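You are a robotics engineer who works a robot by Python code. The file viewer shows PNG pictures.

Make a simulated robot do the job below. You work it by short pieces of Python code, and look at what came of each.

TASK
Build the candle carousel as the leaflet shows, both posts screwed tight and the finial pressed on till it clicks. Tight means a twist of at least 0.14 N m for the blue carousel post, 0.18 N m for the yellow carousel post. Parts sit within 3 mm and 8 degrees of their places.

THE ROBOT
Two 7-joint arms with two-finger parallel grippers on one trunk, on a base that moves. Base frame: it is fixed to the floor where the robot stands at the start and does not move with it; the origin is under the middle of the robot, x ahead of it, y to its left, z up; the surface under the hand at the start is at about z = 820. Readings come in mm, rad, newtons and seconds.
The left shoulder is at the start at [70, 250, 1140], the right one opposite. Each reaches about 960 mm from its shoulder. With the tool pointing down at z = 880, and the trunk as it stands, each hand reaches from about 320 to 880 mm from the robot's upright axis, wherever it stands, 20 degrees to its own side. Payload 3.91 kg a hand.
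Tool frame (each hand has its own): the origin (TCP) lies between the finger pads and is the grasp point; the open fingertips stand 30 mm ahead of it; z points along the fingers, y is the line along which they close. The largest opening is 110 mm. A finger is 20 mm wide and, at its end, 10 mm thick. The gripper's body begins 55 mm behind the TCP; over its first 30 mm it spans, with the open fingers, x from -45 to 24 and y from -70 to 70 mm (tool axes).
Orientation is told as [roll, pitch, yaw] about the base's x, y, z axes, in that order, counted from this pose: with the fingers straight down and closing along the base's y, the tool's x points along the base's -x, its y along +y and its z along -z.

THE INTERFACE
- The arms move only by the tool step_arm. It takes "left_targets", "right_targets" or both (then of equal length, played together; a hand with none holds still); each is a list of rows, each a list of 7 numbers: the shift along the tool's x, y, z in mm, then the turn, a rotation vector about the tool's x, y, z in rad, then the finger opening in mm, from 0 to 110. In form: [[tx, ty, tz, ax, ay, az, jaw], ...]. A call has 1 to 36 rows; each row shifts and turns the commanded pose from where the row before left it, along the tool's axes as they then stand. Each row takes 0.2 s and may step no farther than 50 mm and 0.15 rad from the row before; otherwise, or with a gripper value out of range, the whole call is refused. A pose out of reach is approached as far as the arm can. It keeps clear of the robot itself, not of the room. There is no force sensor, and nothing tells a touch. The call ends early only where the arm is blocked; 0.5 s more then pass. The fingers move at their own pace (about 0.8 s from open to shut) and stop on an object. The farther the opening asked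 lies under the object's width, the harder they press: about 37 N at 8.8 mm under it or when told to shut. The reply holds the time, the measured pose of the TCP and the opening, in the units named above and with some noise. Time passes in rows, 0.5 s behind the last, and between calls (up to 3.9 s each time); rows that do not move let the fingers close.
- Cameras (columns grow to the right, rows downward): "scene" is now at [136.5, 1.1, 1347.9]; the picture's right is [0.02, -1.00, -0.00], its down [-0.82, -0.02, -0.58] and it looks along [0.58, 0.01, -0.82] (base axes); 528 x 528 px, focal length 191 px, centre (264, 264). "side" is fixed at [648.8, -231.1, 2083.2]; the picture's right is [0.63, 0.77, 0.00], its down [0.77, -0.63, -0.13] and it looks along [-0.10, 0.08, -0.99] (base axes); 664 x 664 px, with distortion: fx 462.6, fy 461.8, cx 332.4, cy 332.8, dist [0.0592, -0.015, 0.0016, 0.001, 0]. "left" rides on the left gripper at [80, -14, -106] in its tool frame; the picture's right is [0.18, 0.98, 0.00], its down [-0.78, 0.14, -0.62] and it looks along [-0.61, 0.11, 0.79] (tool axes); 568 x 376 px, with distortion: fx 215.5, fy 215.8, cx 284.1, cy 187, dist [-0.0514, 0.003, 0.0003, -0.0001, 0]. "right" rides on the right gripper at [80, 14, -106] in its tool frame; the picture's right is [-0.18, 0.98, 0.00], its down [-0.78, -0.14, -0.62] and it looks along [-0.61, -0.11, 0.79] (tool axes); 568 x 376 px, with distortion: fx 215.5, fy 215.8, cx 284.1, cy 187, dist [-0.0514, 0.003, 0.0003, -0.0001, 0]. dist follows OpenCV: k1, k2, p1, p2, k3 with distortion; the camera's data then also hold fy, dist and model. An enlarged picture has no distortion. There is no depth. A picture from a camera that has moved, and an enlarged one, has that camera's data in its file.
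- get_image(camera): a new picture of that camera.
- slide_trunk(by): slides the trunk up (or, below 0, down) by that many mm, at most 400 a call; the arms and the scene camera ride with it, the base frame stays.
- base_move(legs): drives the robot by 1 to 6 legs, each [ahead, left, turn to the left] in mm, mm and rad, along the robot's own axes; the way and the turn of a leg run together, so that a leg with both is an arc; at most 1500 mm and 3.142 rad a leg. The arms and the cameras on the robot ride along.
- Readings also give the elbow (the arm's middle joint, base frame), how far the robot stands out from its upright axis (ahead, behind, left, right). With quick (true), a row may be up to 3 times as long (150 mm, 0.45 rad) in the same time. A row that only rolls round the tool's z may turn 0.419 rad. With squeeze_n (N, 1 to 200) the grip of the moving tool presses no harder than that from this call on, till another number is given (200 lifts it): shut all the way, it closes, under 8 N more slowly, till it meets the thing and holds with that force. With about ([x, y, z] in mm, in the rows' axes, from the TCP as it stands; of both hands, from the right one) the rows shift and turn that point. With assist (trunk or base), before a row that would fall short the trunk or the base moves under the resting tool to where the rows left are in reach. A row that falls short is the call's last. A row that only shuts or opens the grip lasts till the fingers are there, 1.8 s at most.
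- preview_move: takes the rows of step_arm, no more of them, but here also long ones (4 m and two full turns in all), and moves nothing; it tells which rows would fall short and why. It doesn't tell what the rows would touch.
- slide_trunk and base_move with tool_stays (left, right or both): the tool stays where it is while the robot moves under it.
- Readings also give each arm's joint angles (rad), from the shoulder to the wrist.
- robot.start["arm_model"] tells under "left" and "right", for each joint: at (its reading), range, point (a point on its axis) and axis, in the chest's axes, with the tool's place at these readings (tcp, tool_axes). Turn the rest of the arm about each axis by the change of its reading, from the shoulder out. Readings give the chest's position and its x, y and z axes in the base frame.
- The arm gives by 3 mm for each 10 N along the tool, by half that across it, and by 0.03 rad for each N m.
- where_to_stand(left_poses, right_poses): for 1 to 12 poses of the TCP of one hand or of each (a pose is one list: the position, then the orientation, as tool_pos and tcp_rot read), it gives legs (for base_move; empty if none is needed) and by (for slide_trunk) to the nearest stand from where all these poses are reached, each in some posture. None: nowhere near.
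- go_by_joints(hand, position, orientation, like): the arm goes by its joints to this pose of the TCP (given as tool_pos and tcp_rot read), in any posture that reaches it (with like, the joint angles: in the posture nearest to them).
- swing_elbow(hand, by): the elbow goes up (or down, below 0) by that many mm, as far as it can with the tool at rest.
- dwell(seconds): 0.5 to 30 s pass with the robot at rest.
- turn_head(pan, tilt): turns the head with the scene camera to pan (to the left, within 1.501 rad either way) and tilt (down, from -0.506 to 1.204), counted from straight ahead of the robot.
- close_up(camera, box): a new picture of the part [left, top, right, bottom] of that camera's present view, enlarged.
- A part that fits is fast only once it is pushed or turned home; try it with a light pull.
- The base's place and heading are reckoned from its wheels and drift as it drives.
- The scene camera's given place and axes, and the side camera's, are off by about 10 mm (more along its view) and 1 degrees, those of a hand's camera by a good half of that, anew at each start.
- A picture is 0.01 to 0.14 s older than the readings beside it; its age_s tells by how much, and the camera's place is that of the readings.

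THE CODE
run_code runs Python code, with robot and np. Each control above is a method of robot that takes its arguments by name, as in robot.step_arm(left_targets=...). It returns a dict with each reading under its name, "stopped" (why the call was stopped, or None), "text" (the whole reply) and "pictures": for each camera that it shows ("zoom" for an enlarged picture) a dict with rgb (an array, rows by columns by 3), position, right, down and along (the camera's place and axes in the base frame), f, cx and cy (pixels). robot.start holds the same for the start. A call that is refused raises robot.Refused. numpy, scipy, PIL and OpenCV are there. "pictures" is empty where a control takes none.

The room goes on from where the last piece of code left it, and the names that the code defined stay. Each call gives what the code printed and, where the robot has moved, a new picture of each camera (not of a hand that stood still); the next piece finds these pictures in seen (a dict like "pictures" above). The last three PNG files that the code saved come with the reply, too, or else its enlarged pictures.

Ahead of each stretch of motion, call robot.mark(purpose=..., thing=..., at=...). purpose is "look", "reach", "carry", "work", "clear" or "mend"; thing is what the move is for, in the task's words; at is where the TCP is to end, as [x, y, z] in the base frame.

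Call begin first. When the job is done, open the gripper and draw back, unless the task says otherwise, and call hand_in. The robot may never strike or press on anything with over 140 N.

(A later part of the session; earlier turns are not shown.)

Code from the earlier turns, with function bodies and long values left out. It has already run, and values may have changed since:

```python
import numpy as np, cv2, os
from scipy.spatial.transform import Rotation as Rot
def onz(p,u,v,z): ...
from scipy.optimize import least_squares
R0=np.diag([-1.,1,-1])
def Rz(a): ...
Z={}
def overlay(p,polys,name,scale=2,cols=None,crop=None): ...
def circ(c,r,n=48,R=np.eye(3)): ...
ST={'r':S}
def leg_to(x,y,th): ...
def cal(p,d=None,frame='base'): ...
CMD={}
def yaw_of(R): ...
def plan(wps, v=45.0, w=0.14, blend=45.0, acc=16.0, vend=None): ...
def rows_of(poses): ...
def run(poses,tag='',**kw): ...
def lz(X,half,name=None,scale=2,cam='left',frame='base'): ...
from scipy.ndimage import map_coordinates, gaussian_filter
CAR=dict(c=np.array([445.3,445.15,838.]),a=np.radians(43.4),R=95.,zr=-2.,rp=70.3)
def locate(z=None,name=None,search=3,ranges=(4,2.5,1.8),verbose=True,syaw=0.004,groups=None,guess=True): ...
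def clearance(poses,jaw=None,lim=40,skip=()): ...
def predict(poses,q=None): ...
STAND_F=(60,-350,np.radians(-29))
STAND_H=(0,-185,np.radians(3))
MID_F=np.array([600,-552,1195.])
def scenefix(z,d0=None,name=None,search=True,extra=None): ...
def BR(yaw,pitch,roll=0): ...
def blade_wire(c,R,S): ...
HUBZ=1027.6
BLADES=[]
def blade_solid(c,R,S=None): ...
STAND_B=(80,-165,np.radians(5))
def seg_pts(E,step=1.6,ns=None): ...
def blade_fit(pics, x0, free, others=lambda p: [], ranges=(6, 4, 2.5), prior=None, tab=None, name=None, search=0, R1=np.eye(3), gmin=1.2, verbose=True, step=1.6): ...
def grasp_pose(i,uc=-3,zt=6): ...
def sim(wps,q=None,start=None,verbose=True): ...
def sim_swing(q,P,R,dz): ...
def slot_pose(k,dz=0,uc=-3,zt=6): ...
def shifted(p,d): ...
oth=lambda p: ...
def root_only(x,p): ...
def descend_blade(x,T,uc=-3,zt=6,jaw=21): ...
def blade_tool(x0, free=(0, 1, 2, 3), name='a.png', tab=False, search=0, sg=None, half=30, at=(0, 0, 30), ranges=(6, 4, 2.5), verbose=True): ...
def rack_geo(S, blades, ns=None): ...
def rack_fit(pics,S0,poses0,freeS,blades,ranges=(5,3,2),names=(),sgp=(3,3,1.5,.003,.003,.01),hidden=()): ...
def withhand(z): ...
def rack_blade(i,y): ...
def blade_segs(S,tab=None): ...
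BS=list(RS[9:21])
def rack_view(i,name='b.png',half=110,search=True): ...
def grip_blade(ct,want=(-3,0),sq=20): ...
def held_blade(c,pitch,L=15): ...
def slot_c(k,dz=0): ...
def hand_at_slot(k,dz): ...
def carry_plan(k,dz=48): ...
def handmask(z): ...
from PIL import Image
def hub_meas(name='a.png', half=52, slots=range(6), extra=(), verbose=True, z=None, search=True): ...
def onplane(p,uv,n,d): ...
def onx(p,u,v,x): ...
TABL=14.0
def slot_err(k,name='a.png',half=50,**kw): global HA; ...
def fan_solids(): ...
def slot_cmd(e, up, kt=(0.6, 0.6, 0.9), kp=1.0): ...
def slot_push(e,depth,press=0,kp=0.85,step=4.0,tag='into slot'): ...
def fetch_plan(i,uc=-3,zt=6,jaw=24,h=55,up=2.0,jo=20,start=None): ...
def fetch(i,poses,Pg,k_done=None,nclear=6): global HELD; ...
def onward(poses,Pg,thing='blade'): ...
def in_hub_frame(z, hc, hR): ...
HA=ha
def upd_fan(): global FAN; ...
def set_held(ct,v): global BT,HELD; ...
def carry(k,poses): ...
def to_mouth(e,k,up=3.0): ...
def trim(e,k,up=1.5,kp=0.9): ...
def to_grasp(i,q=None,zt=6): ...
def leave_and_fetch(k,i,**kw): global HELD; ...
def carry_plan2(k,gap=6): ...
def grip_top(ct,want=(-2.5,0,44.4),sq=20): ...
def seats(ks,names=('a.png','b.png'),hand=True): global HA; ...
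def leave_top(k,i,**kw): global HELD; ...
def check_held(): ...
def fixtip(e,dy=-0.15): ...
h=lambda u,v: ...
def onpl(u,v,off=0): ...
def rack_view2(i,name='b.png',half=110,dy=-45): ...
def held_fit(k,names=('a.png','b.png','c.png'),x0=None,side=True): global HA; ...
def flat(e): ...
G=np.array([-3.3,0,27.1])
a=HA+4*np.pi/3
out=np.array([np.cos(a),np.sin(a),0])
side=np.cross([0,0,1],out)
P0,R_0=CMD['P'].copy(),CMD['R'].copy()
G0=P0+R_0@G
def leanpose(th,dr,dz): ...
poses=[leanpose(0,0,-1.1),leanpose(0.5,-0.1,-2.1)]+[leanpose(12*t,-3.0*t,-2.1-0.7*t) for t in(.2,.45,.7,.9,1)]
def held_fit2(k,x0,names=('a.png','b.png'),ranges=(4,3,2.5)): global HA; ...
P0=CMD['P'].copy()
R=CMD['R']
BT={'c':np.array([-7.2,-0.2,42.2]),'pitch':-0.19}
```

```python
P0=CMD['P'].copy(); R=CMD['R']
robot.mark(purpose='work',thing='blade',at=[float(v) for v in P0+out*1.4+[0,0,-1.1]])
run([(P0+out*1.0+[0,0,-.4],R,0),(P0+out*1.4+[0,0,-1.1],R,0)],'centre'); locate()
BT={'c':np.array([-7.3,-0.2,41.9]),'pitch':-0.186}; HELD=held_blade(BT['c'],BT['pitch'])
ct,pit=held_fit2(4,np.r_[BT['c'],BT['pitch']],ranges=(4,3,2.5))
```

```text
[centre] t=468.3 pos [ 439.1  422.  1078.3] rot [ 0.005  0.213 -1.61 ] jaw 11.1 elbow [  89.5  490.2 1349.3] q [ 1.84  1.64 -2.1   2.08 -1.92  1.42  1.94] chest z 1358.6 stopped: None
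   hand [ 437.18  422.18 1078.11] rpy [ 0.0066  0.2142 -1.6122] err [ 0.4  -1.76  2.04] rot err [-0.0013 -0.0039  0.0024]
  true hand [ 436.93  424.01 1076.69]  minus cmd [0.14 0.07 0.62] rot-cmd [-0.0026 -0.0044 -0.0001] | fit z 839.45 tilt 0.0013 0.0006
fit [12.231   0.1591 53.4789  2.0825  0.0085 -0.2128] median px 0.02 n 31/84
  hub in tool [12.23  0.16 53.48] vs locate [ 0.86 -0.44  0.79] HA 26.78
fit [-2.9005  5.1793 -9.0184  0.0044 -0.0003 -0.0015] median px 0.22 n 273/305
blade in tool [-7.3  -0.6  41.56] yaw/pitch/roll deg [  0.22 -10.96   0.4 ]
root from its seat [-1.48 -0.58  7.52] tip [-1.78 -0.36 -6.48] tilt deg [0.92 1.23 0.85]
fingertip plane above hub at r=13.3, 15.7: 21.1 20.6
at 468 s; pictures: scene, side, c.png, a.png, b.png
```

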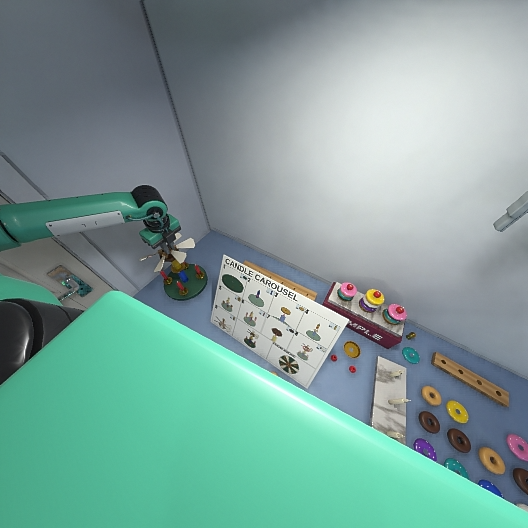

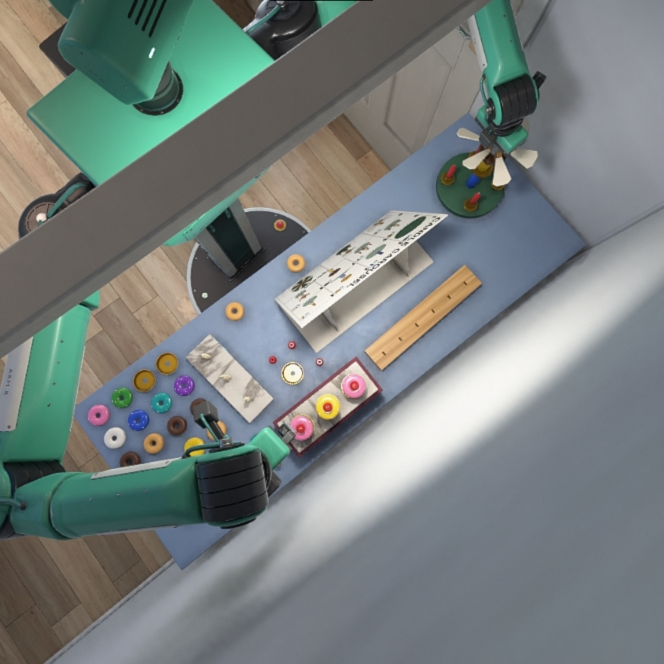

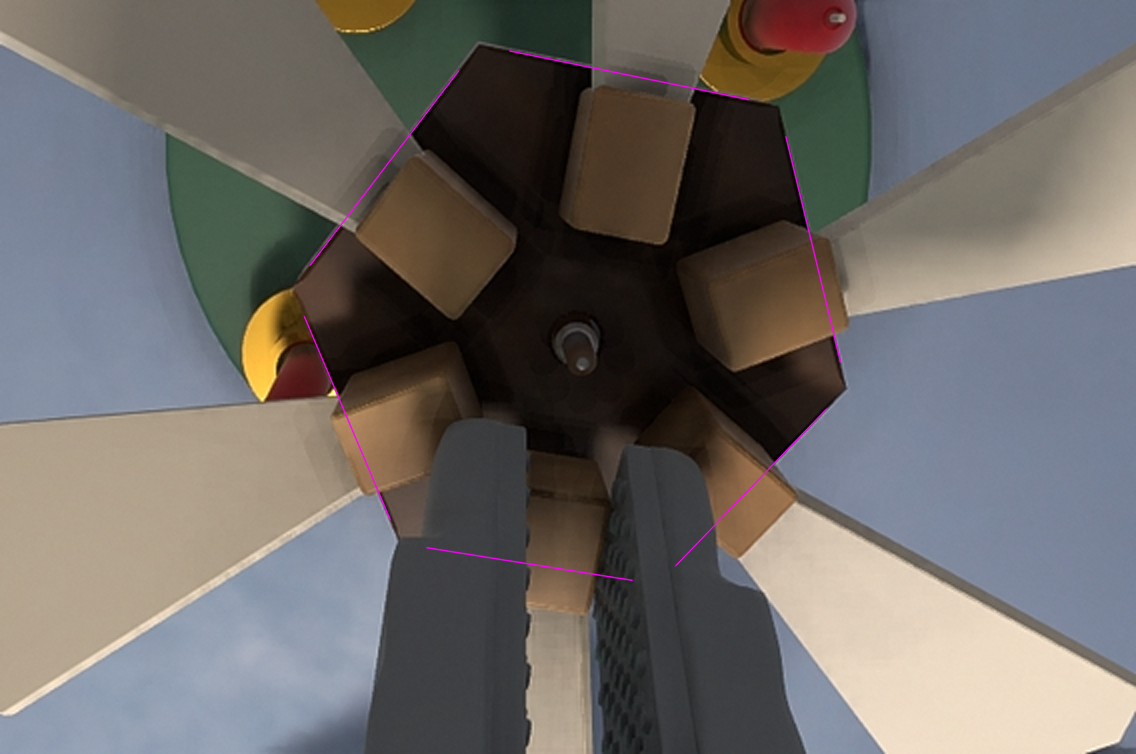

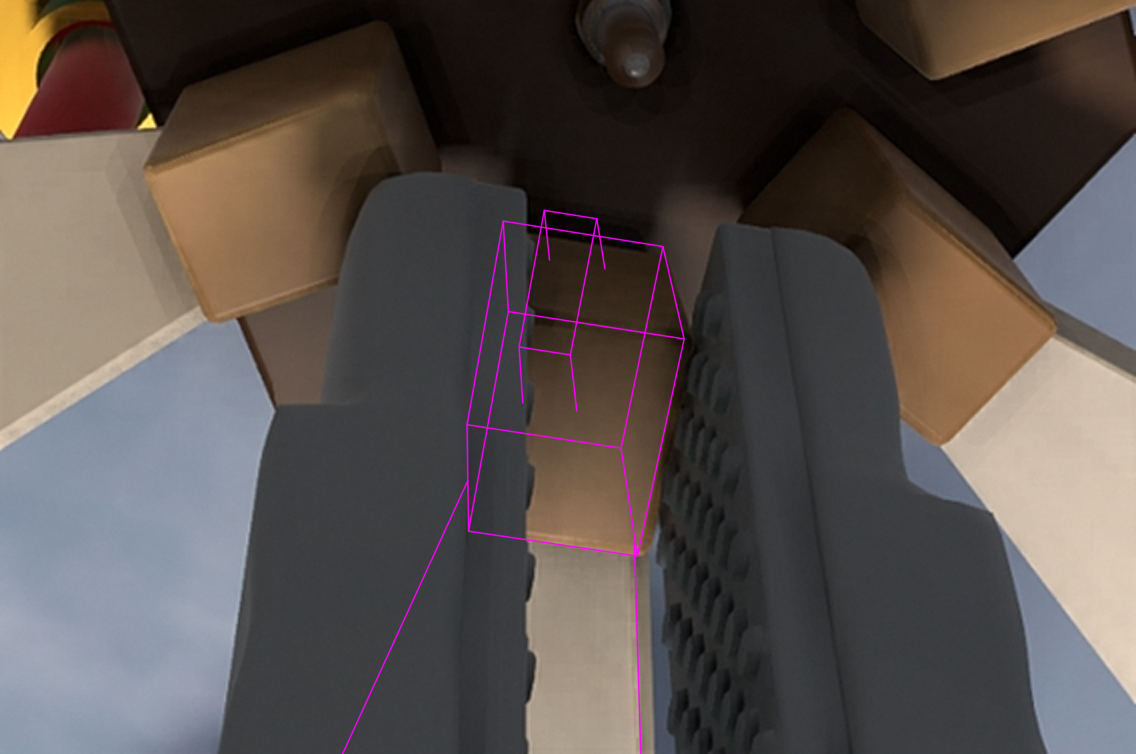

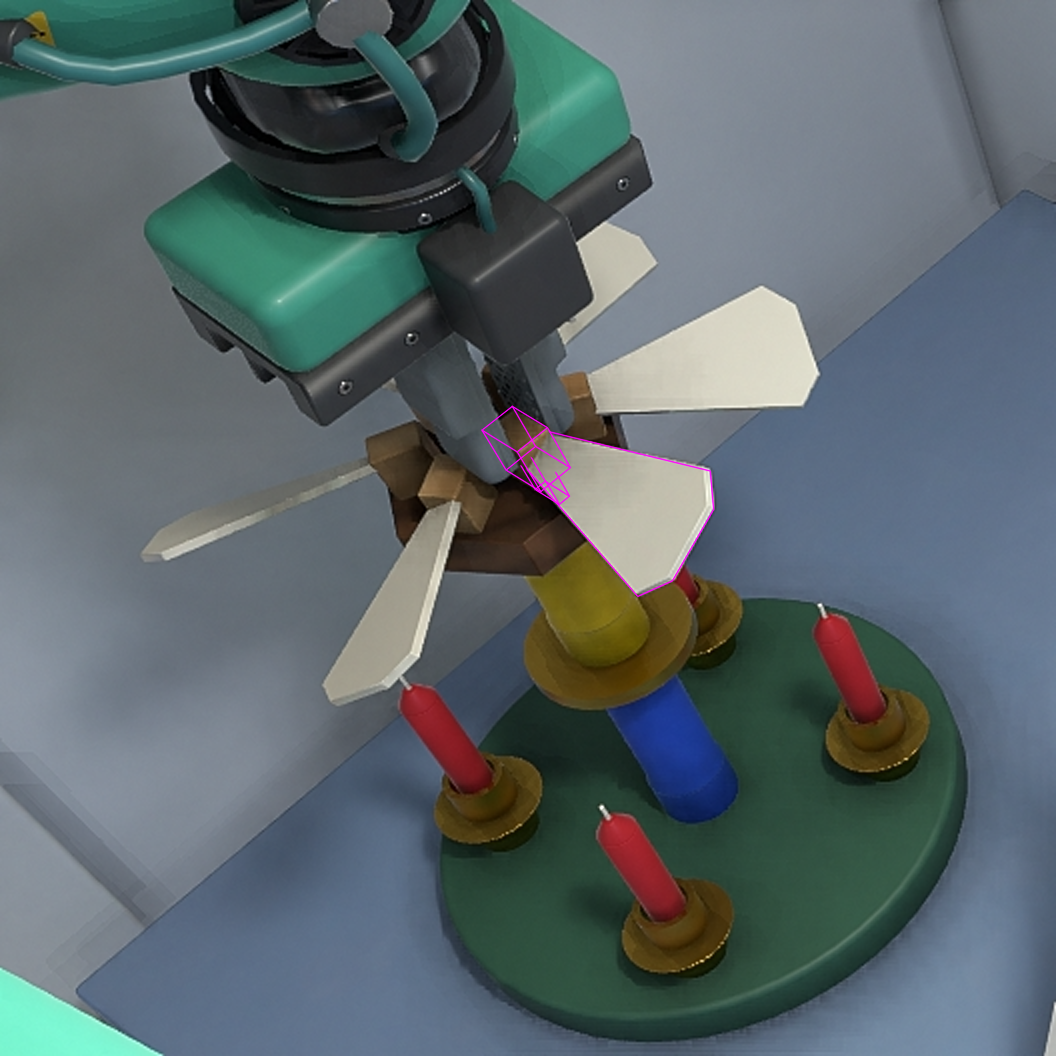

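```python
P=CMD['P']+out*0.45+[0,0,0.2]
run([(P,CMD['R'],0)],'centre'); locate()
hc,hR,ha=hub_meas(None,slots=[],extra=fan_solids())
assert hc[2]<54.3 and 11.9<hc[0]<13.3
run([(P,CMD['R'],16.5)],'open'); HELD=[]
z=lz(np.array([-8,0,36.]),26,'c.png',frame='tool')
so=seats(range(6))
```

```text
[centre] t=468.6 pos [ 439.1  421.8 1078.2] rot [ 0.005  0.216 -1.612] jaw 11.1 elbow [  89.5  490.2 1349.3] q [ 1.84  1.64 -2.1   2.08 -1.92  1.42  1.94] chest z 1358.6 stopped: None
   hand [ 437.26  422.05 1078.03] rpy [ 0.0064  0.2156 -1.6123] err [ 0.5  -1.43  1.76] rot err [ 0.0001 -0.0037  0.0023]
  true hand [ 436.99  423.93 1076.66]  minus cmd [0.22 0.45 0.39] rot-cmd [-0.0015 -0.0042  0.0004] | fit z 839.41 tilt 0.0016 0.0004
fit [12.2553  0.1543 53.3961  2.0815  0.0083 -0.2138] median px 0.02 n 32/84
  hub in tool [12.26  0.15 53.4 ] vs locate [ 0.87 -0.41  0.71] HA 26.75
[open] t=469.2 pos [ 439.5  421.8 1078.2] rot [ 0.005  0.214 -1.613] jaw 15.8 elbow [  87.3  491.5 1345.9] q [ 1.84  1.64 -2.1   2.08 -1.92  1.42  1.94] chest z 1358.6 stopped: None
   hand [ 438.23  421.7  1078.22] rpy [ 0.0037  0.2151 -1.6131] err [ 1.47 -1.78  1.95] rot err [-0.0002 -0.0011  0.0021]
fit [-3.0026  5.0313 -8.8081  0.0043 -0.     -0.0016] median px 0.23 n 265/305
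0 from its place [0.39 0.04 1.09] yaw -0.6 pitch 4.0 roll 1.6
Traceback (most recent call last):
  File "code225", line 7, in <module>
    so=seats(range(6))
  File "code202", line 13, in seats
    x=blade_fit(pics,x0,range(6),others=lambda p:p['occ']+oth,verbose=False,ranges=(5,3,2.5),prior=lambda x:0.5*(x[:2]-x0[:2])/0.15); out[k]=x
  File "code157", line 52, in blade_fit
    x=edgefit(pics,mod,x0,free=free,ranges=ranges[:-1],prior=prior,gmin=gmin,verbose=False); vis(x)
  File "code34", line 9, in edgefit
    t=np.concatenate([np.gradient(a,axis=0) for a in uv]); uv=np.concatenate(uv); t/=np.linalg.norm(t,axis=1)[:,None]+1e-9; n=np.stack([-t[:,1],t[:,0]],1)
ValueError: need at least one array to concatenate
at 469 s; pictures: scene, left, side, c.png
```

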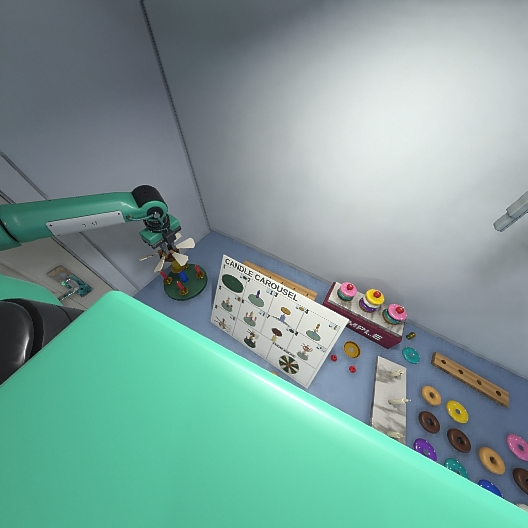

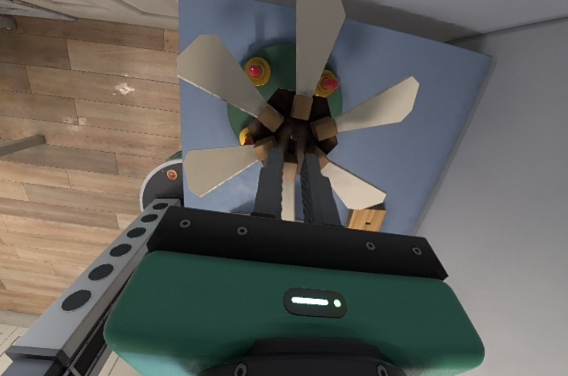

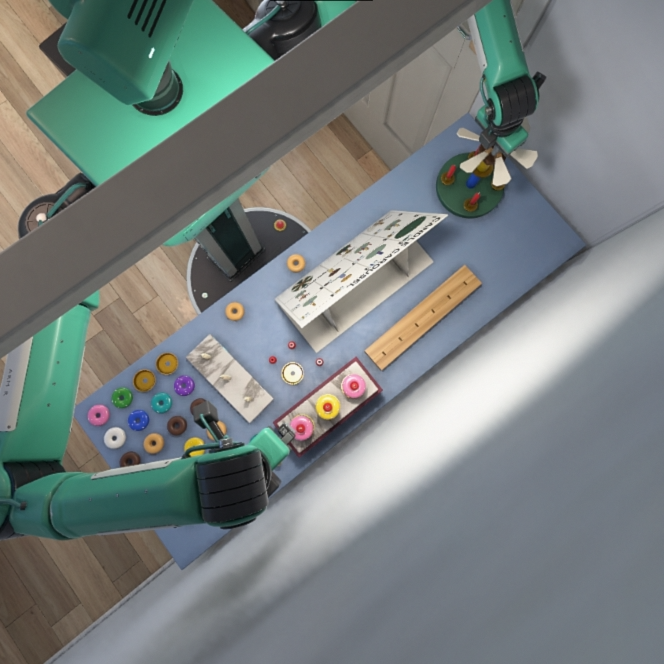

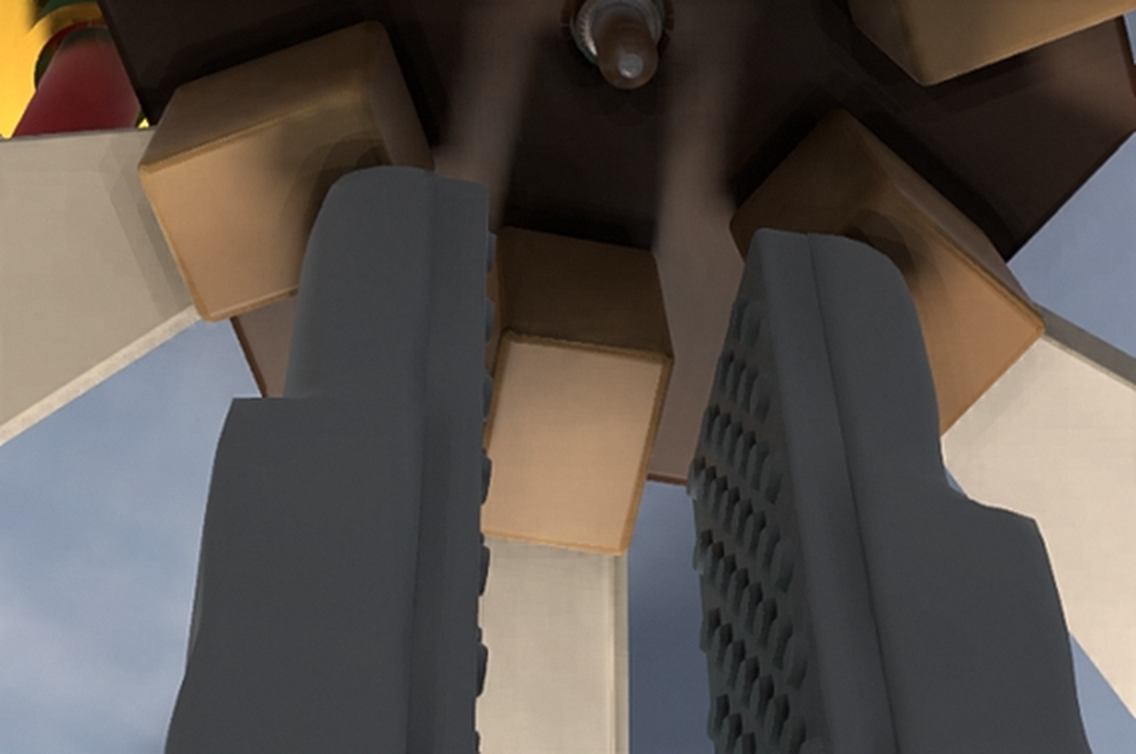

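```python
def seats(ks,names=('a.png','b.png'),hand=True,allk=range(6)):
    global HA
    pics=[]; occ=[]
    if hand:
        locate(verbose=False)
        z=lz(ST['Rt'].T@(np.r_[CAR['c'][:2],HUBZ+10]-ST['Th']),62,frame='tool')
        hc,hR,ha=hub_meas(None,slots=[],extra=[s for k in allk for s in blade_solid(slot_c(k),Rz(HA+k*np.pi/3))],verbose=False); HA=ha
        p1=in_hub_frame(z,hc,hR); occ=p1['occ']; pics.append(p1)
    q2,d2=scenefix(lz(np.r_[CAR['c'][:2],1000],60,cam='scene')); q2['occ']=occ; pics.append(q2); W=[]; out={}
    for k in ks:
        oth=[s for j in allk if j!=k for s in blade_solid(slot_c(j,.4),BR(HA+j*np.pi/3,0.065))]
        x0=np.r_[slot_c(k,.5),HA+k*np.pi/3,0.065,0,BS]
        try: x=blade_fit(pics,x0,range(6),others=lambda p:p['occ']+oth,verbose=False,ranges=(5,3,2.5),prior=lambda x:0.5*(x[:2]-x0[:2])/0.15); out[k]=x
        except ValueError: print(k,'hidden'); continue
        print(k,'from its place',Rz(HA+k*np.pi/3).T@(x[:3]-slot_c(k)),'yaw %.1f pitch %.1f roll %.1f'%(np.degrees(x[3]-HA-k*np.pi/3),*np.degrees(x[4:6])))
        W+=blade_wire(x[:3],BR(*x[3:6]),BS)
    if hand: overlay(p1,W,names[0])
    overlay(q2,W,names[1]); return out
so=seats(range(6))
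print(STAND_F,STAND_H,STAND_B,MID_F)
```

```text
fit [-2.9778  5.072  -8.8593  0.0041  0.0001 -0.0016] median px 0.22 n 266/305
0 from its place [0.4  0.04 1.07] yaw -0.6 pitch 4.0 roll 1.6
1 hidden
2 from its place [0.46 0.09 0.97] yaw -0.1 pitch 3.7 roll 0.0
3 from its place [ 0.83 -0.74  0.31] yaw 0.0 pitch 4.2 roll -3.0
4 from its place [-0.45 -0.41 -0.97] yaw 0.3 pitch 5.6 roll -1.7
5 from its place [ 0.69  0.08 -0.2 ] yaw -0.8 pitch 2.4 roll 2.0
(60, -350, np.float64(-0.5061454830783556)) (0, -185, np.float64(0.05235987755982989)) (80, -165, np.float64(0.08726646259971647)) [ 600. -552. 1195.]
at 469 s; pictures: a.png, b.png
```

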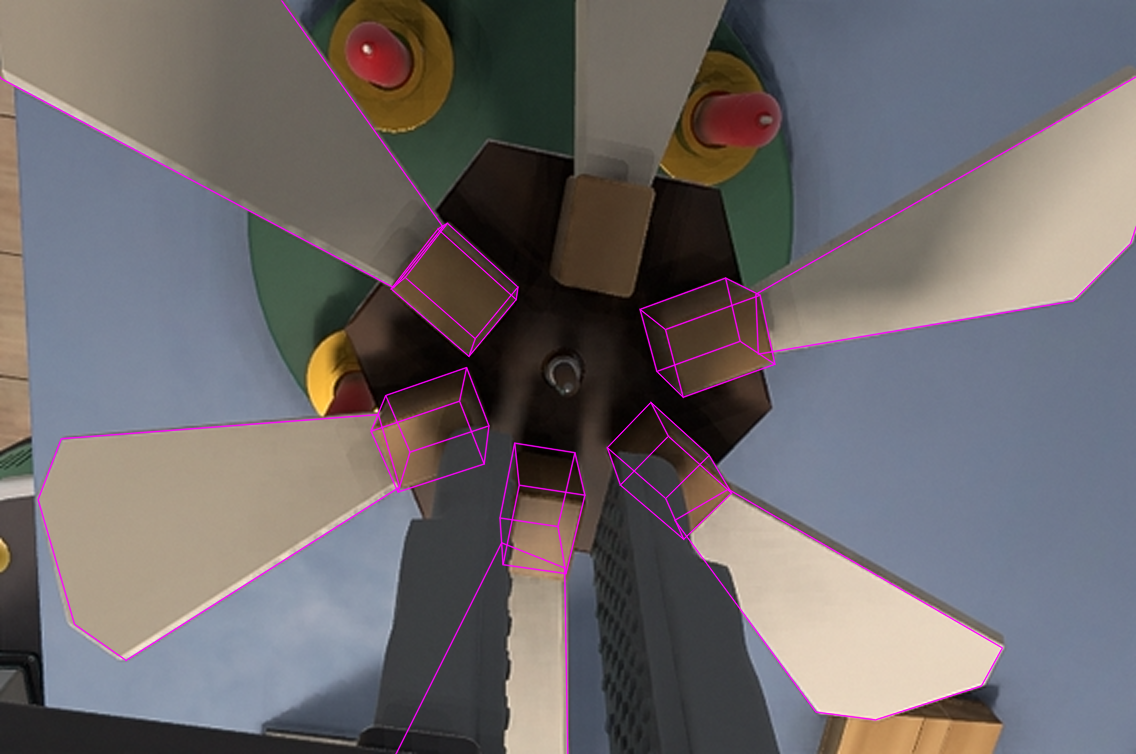

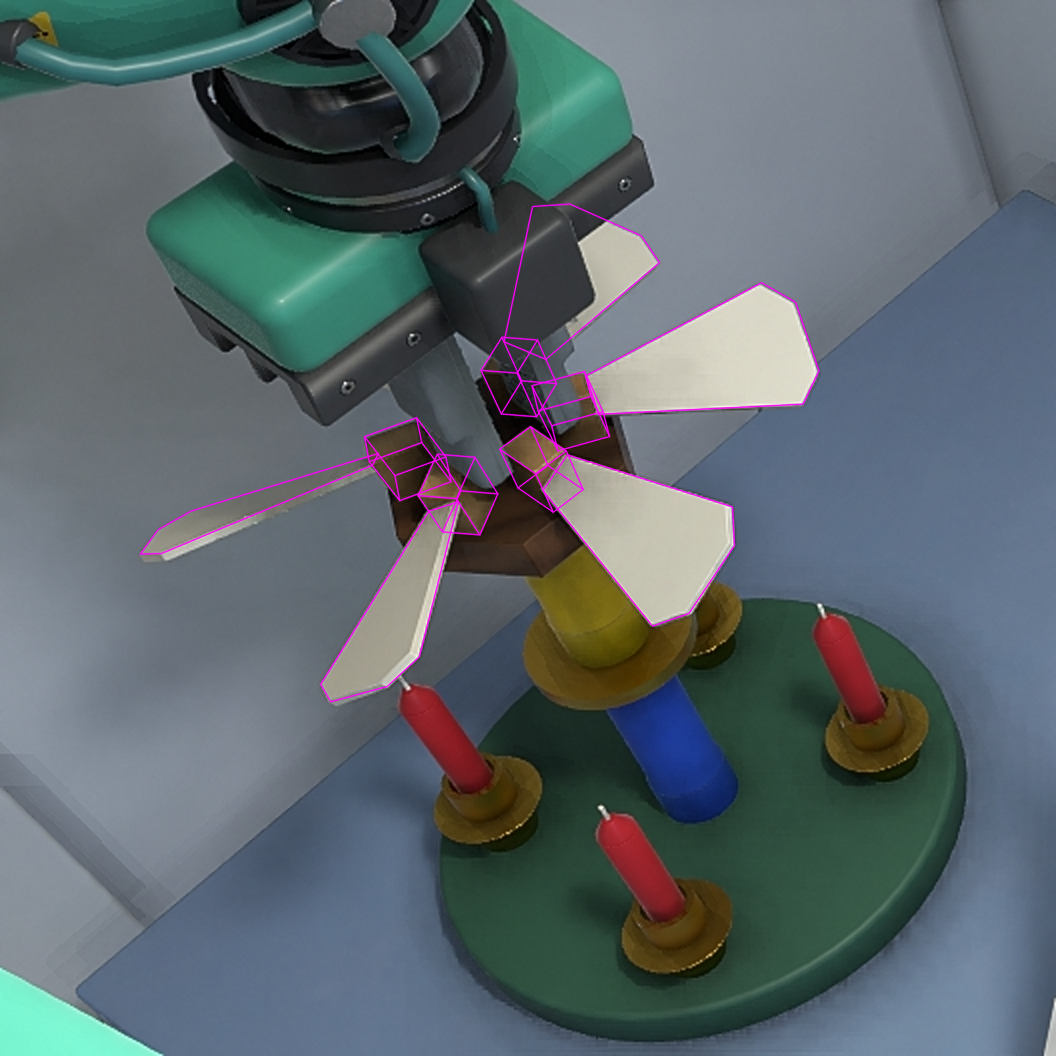

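```python
BLADES.append(4); upd_fan()
zf=lz(np.array([690,-450,840.]),45,'a.png',cam='scene'); Z['fin_s5']=zf
zg=lz(np.array([690,-450,840.]),70,'b.png',cam='side')
ims=[Image.fromarray(Z[k]['rgb']).resize((568,376)) for k in ('g1_fin','g2_fin','g3_fin')]+[Image.fromarray(Z['fin_c4']['rgb']).resize((376,376))]
W=Image.new('RGB',(1136,752))
for i,im in enumerate(ims): W.paste(im,(568*(i%2),376*(i//2)))
W.save('c.png')
for yaw in (0,45,90,135,180,225,270):
    try:
        q,_=sim([((500,380,1180),np.radians(240),None),((600,0,1190),np.radians((240+yaw)/2),None),((660,-450,1130),np.radians(yaw),None),((690,-450,865),None,None)])
    except Exception as ex: print(yaw,ex)
```

```text
predict: end q [ 1.02 -0.4  -1.73  0.03 -1.83  1.21 -2.34] err 408.1 elbow [ 450.95  -51.65 1168.38] arm centreline to {'leaflet': 39, 'wallL': 129, 'wallB': -10, 'post': 239, 'sample': 6, 'fan': 221} q7 range -2.61 1.88
predict: end q [ 1.02 -0.4  -1.72  0.03 -1.84  1.21 -1.55] err 409.0 elbow [ 451.08  -51.66 1168.6 ] arm centreline to {'leaflet': 39, 'wallL': 129, 'wallB': 2, 'post': 239, 'sample': 9, 'fan': 220} q7 range -1.81 1.88
predict: end q [ 1.02 -0.4  -1.73  0.03 -1.83  1.21 -0.77] err 408.9 elbow [ 450.97  -51.63 1168.4 ] arm centreline to {'leaflet': 38, 'wallL': 129, 'wallB': -8, 'post': 239, 'sample': 8, 'fan': 220} q7 range -1.03 1.88
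predict: end q [ 1.02 -0.4  -1.74  0.03 -1.82  1.21  0.02] err 408.7 elbow [ 450.9   -51.61 1168.25] arm centreline to {'leaflet': 39, 'wallL': 129, 'wallB': -11, 'post': 239, 'sample': 9, 'fan': 220} q7 range -0.25 1.88
predict: end q [ 1.02 -0.4  -1.74  0.03 -1.82  1.21  0.8 ] err 408.5 elbow [ 450.83  -51.6  1168.14] arm centreline to {'leaflet': 39, 'wallL': 129, 'wallB': -12, 'post': 239, 'sample': 9, 'fan': 220} q7 range 0.53 1.88
predict: end q [ 1.02 -0.4  -1.75  0.03 -1.81  1.21  1.59] err 408.5 elbow [ 450.77  -51.59 1168.02] arm centreline to {'leaflet': 38, 'wallL': 129, 'wallB': -11, 'post': 239, 'sample': 9, 'fan': 220} q7 range 1.32 2.19
predict: end q [ 1.02 -0.4  -1.76  0.03 -1.8   1.21  2.37] err 408.5 elbow [ 450.73  -51.57 1167.94] arm centreline to {'leaflet': 38, 'wallL': 129, 'wallB': -11, 'post': 239, 'sample': 9, 'fan': 220} q7 range 1.47 2.78
at 469 s; pictures: a.png, b.png, c.png
```

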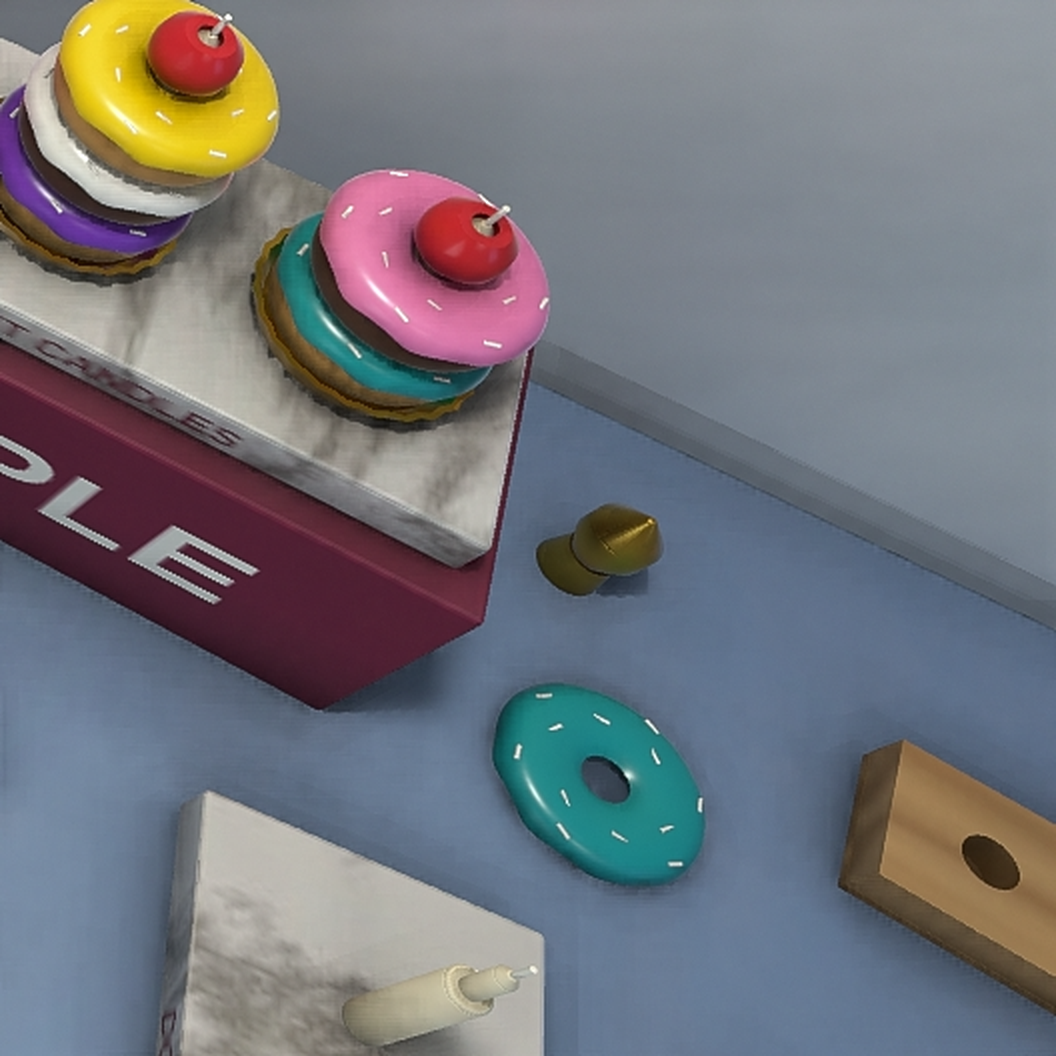

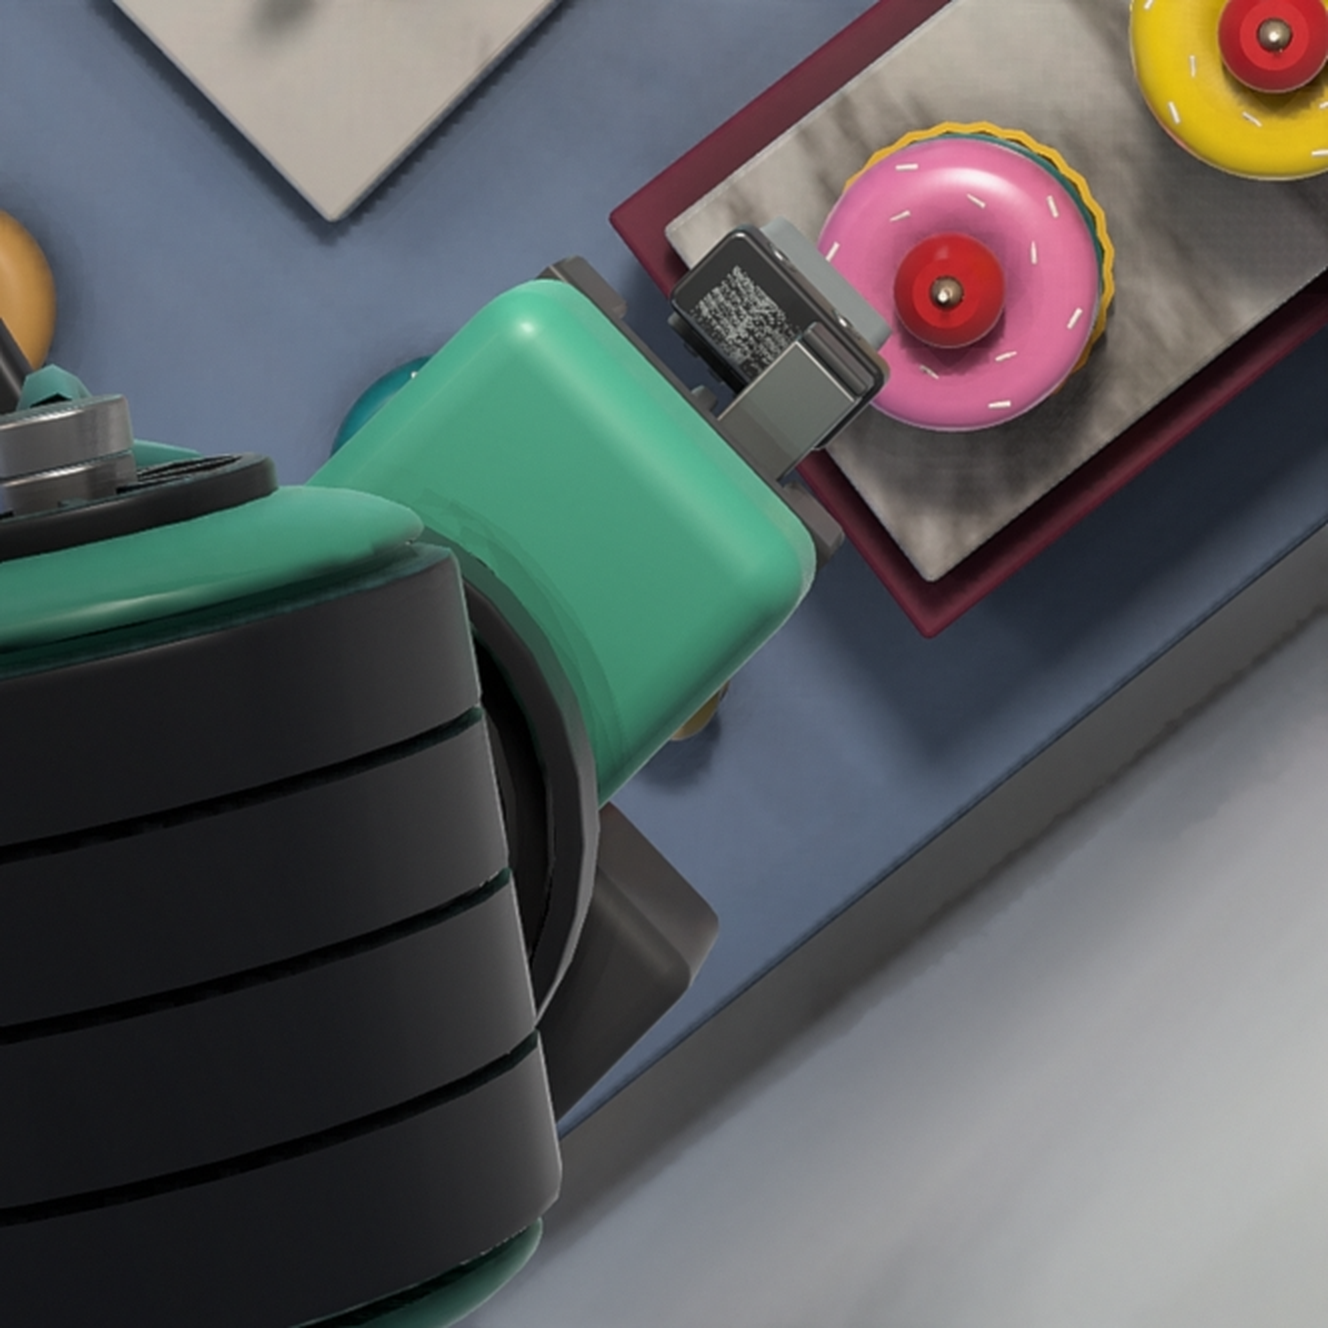

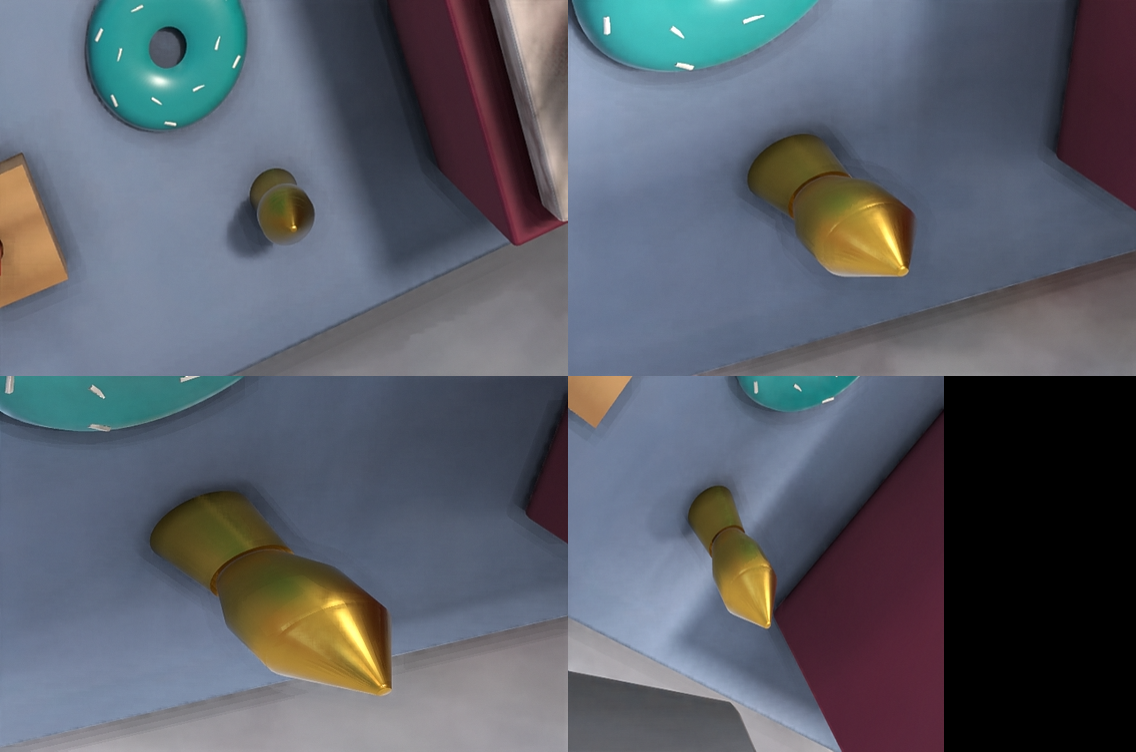

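```python
def goldmask(z,seed=None,thr=None):
    im=gaussian_filter(z['rgb'].astype(float),(.6,.6,0)); s=im.sum(2)+12
    f=((im[...,0]+im[...,1])/2-im[...,2])/s; g=(im[...,1]-im[...,2])/s
    m=((f>0.01)&(g>0.012)).astype(np.uint8)
    n,lab,st,cen=cv2.connectedComponentsWithStats(m); H,W=m.shape
    seed=np.array([W/2,H/2]) if seed is None else seed
    k=min((np.linalg.norm(cen[i]-seed),i) for i in range(1,n) if st[i,4]>300)[1]
    cs,_=cv2.findContours((lab==k).astype(np.uint8),cv2.RETR_EXTERNAL,cv2.CHAIN_APPROX_NONE); c=max(cs,key=len)[:,0].astype(float)
    # refine on the strongest edge along the normal
    cs_=gaussian_filter(c,(3,0),mode='wrap'); t=np.roll(cs_,-1,0)-np.roll(cs_,1,0); t/=np.linalg.norm(t,axis=1)[:,None]; nn=np.stack([-t[:,1],t[:,0]],1)
    ss=np.arange(-3,3.01,.25); pts=cs_[:,None]+nn[:,None]*ss[None,:,None]
    pr=np.stack([map_coordinates(im[...,ch],[pts[...,1],pts[...,0]],order=1,mode='nearest') for ch in range(3)],-1)
    gr=np.linalg.norm(pr[:,4:]-pr[:,:-4],axis=-1); return cs_+nn*ss[2:-2][gr.argmax(1)][:,None]
def rays(p,uv):
    d=np.array(p['along'])+((uv[:,:1]-p['cx'])/p['f'])*np.array(p['right'])+((uv[:,1:]-p['cy'])/p['f'])*np.array(p['down']); return np.array(p['position'],float),d/np.linalg.norm(d,axis=1)[:,None]
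def fin_res(o,d,c,R,prof):
    zs,rs=prof; zz=np.unique(np.r_[zs,np.linspace(zs[0],zs[-1],90)]); rr=np.interp(zz,zs,rs)
    o=R.T@(o-c); d=d@R; t=(zz[None]-o[2])/d[:,2:3]; X=o[:2]+t[...,None]*d[:,None,:2]; rad=np.linalg.norm(X,axis=2); f=rad-rr; k=f.argmin(1); i=np.arange(len(k))
    u=X[i,k]/rad[i,k][:,None]; cs=(u*d[:,:2]).sum(1); return f[i,k]*np.abs(d[:,2])/np.sqrt(d[:,2]**2+cs**2)
def fin_rings(c,R,prof): return [circ(c+R[:,2]*z_,r_,40,R) for z_,r_ in zip(*prof)]
keys=['g1_fin','g2_fin','g3_fin','fin_c2','fin_c4']; FP=[]
for k in keys:
    p=cal(Z[k]) if Z[k]['rgb'].shape[1]==568 else Z[k]; uv=goldmask(Z[k]); FP.append((p,uv)); print(k,Z[k]['rgb'].shape,len(uv),p['position'])
def prof_of(x): return np.array([0,x[0],x[1],x[2],x[3],x[4],x[5]]),np.array([x[6],x[7],x[8],x[9],x[10],x[11],x[12]])
xs=np.r_[16,18,26,33,36,50, 10,8,7,10.5,11,10.5,1]
def tipguess(p,uv): return None
x0=np.r_[xs,np.tile([690,-450],len(FP))]
def res(x):
    out=[fin_res(*rays(p,uv[::2]),np.r_[x[13+2*i:15+2*i],819.5],np.eye(3),prof_of(x)) for i,(p,uv) in enumerate(FP)]
    return np.concatenate(out+[0.05*(x[:13]-xs)])
for i,(p,uv) in enumerate(FP): x0[13+2*i:15+2*i]=onz(p,*uv.mean(0),845)[:2]
s=least_squares(res,x0,loss='soft_l1',f_scale=0.3); print(np.round(s.x,2),np.median(np.abs(s.fun))); FPROF=prof_of(s.x); print(FPROF)
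for j,(i,n) in enumerate(((2,'a.png'),(3,'b.png'),(4,'c.png'))):
    overlay(FP[i][0],fin_rings(np.r_[s.x[13+2*i:15+2*i],819.5],np.eye(3),FPROF),n)
```

```text
g1_fin (377, 568, 3) 193 [ 531.   -470.25 1304.16]
g2_fin (377, 568, 3) 431 [ 489.45 -571.11 1065.62]
g3_fin (377, 568, 3) 606 [ 491.33 -569.52  986.81]
fin_c2 (377, 568, 3) 374 [ 710.36 -673.27 1076.45]
fin_c4 (377, 568, 3) 373 [ 560.78 -739.92 1069.16]
[   7.66   15.61   22.2    32.71   32.12   44.81    8.86    7.79    6.66    9.37    9.37    9.53    0.51  694.37 -451.87  694.71 -451.56  696.18 -450.47
  693.27 -455.19  690.87 -456.6 ] 0.08780323746583873
(array([ 0.  ,  7.66, 15.61, 22.2 , 32.71, 32.12, 44.81]), array([8.86, 7.79, 6.66, 9.37, 9.37, 9.53, 0.51]))
at 469 s; pictures: a.png, b.png, c.png
```

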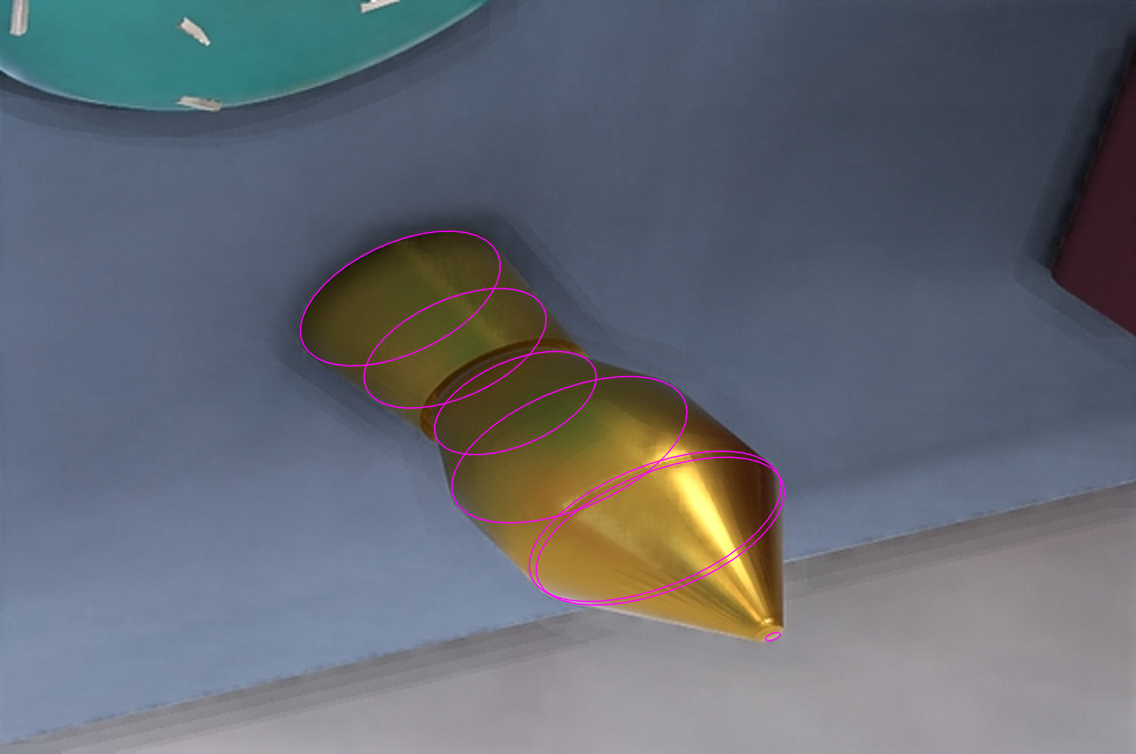

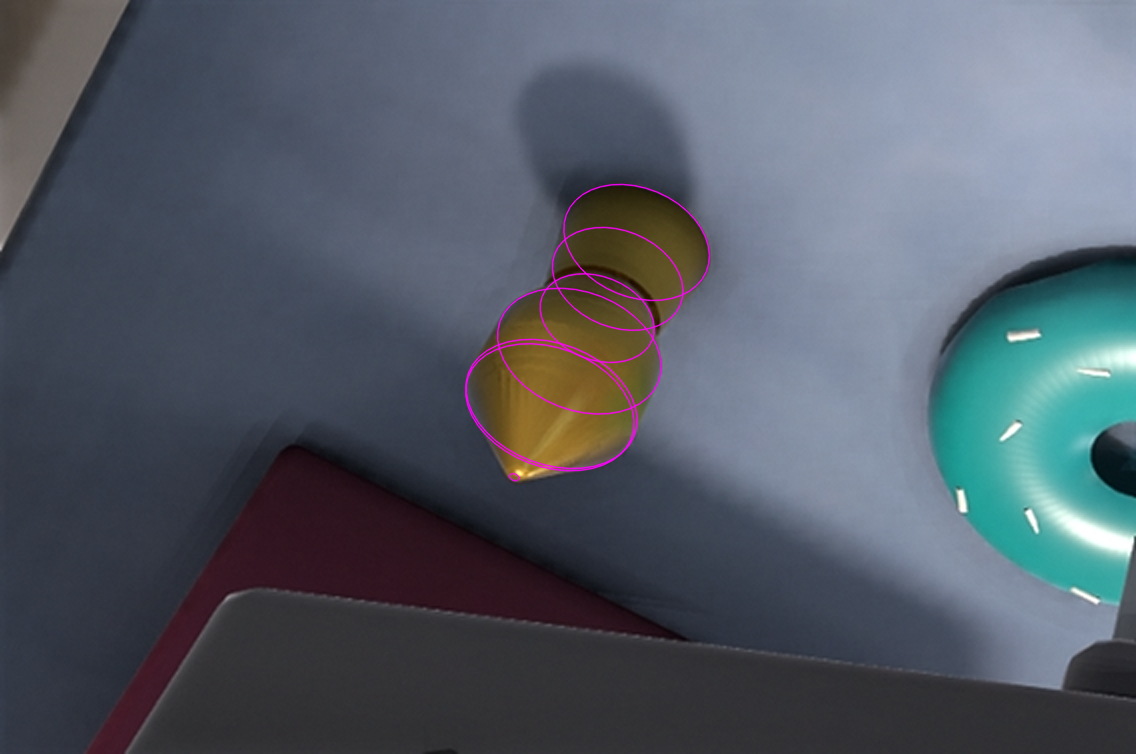

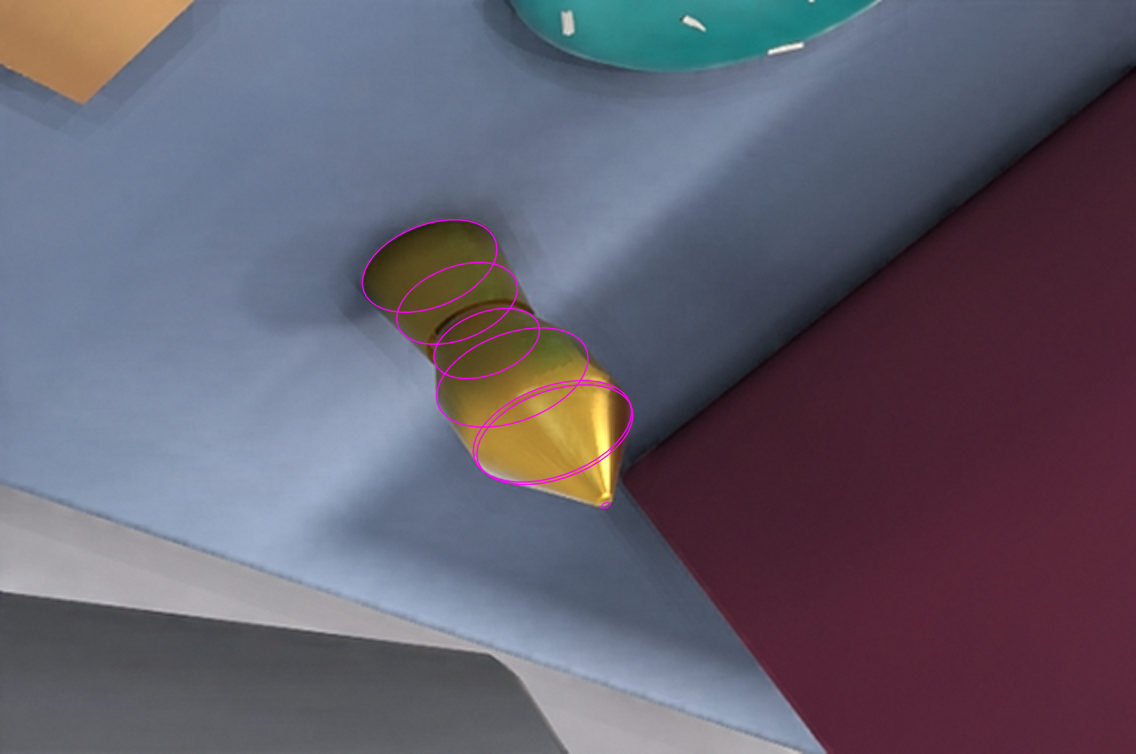

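```python
FPROF=(np.array([0,14.2,14.21,22.2,32.2,44.3]),np.array([8.9,6.95,6.2,9.45,9.45,0.9]))
def base_path(x,y,th,P,R,j,n=12):
    r0=np.array(ST['r']['robot x, y, heading']); a,l,t=leg_to(x,y,th); out=[]; p=r0.copy(); rel=Rz(-r0[2])@(P-[r0[0],r0[1],0])
    for i in range(n):
        h=p[2]+t/n/2; p[:2]+=(Rz(h)@[a/n,l/n,0])[:2]; p[2]+=t/n
        out.append((np.r_[p[:2],0]+Rz(p[2])@rel,Rz(p[2]-r0[2])@R,j))
    print('base ends',p); return out
r0=ST['r']['robot x, y, heading']; MIDB=np.r_[r0[0],r0[1],0]+Rz(r0[2])@[545,85,1190]; print(MIDB)
P=CMD['P'].copy(); up=-CMD['R'][:,2]; poses=[(P+[0,0,d],CMD['R'],16.5) for d in (4,13)]
sv=dict(CMD); CMD['P']=poses[-1][0]; CMD['jaw']=16.5
poses+=plan([(P+[6,-10,75],Rot.from_rotvec([-0.12,0,0]).as_matrix()@CMD['R'] if False else np.radians(260),None),((545,300,1185),np.radians(205),24),(MIDB,np.radians(124),32)],acc=20,vend=8); CMD.update(sv)
clearance(poses[2:]); q=predict(poses)
sv=dict(CMD); CMD['P'],CMD['R']=poses[-1][:2]; bp=base_path(*STAND_F,*poses[-1]); clearance(bp,lim=150); CMD.update(sv); print(bp[-1][0],np.degrees(yaw_of(bp[-1][1])))
print(robot.preview_move(left_targets=rows_of(poses))['text'][:300])
```

```text
[ 623.72  -23.13 1190.  ]
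clearance (21 rows): fing-fan 8@0; fing-post 19@0
predict: end q [ 1.81  0.51 -1.82  1.81 -1.4   1.4   0.19] err 0.0 elbow [ 462.29  305.16 1439.3 ] arm centreline to {'leaflet': 239, 'wallL': 129, 'wallB': 146, 'post': 233, 'sample': 362, 'fan': 215} q7 range 0.19 1.93
base ends [  60.   -350.02   -0.51]
clearance (12 rows): cam-wallB 44@1; body-wallB 65@3; wrist-wallB 81@3; fing-wallB 93@3; fing-leaflet 115@0; fing-sample 118@2; box-wallB 119@4
[ 577.87 -539.9  1190.  ] 89.95797140284873
every row is in reach
at 469 s; pictures: scene, side
```

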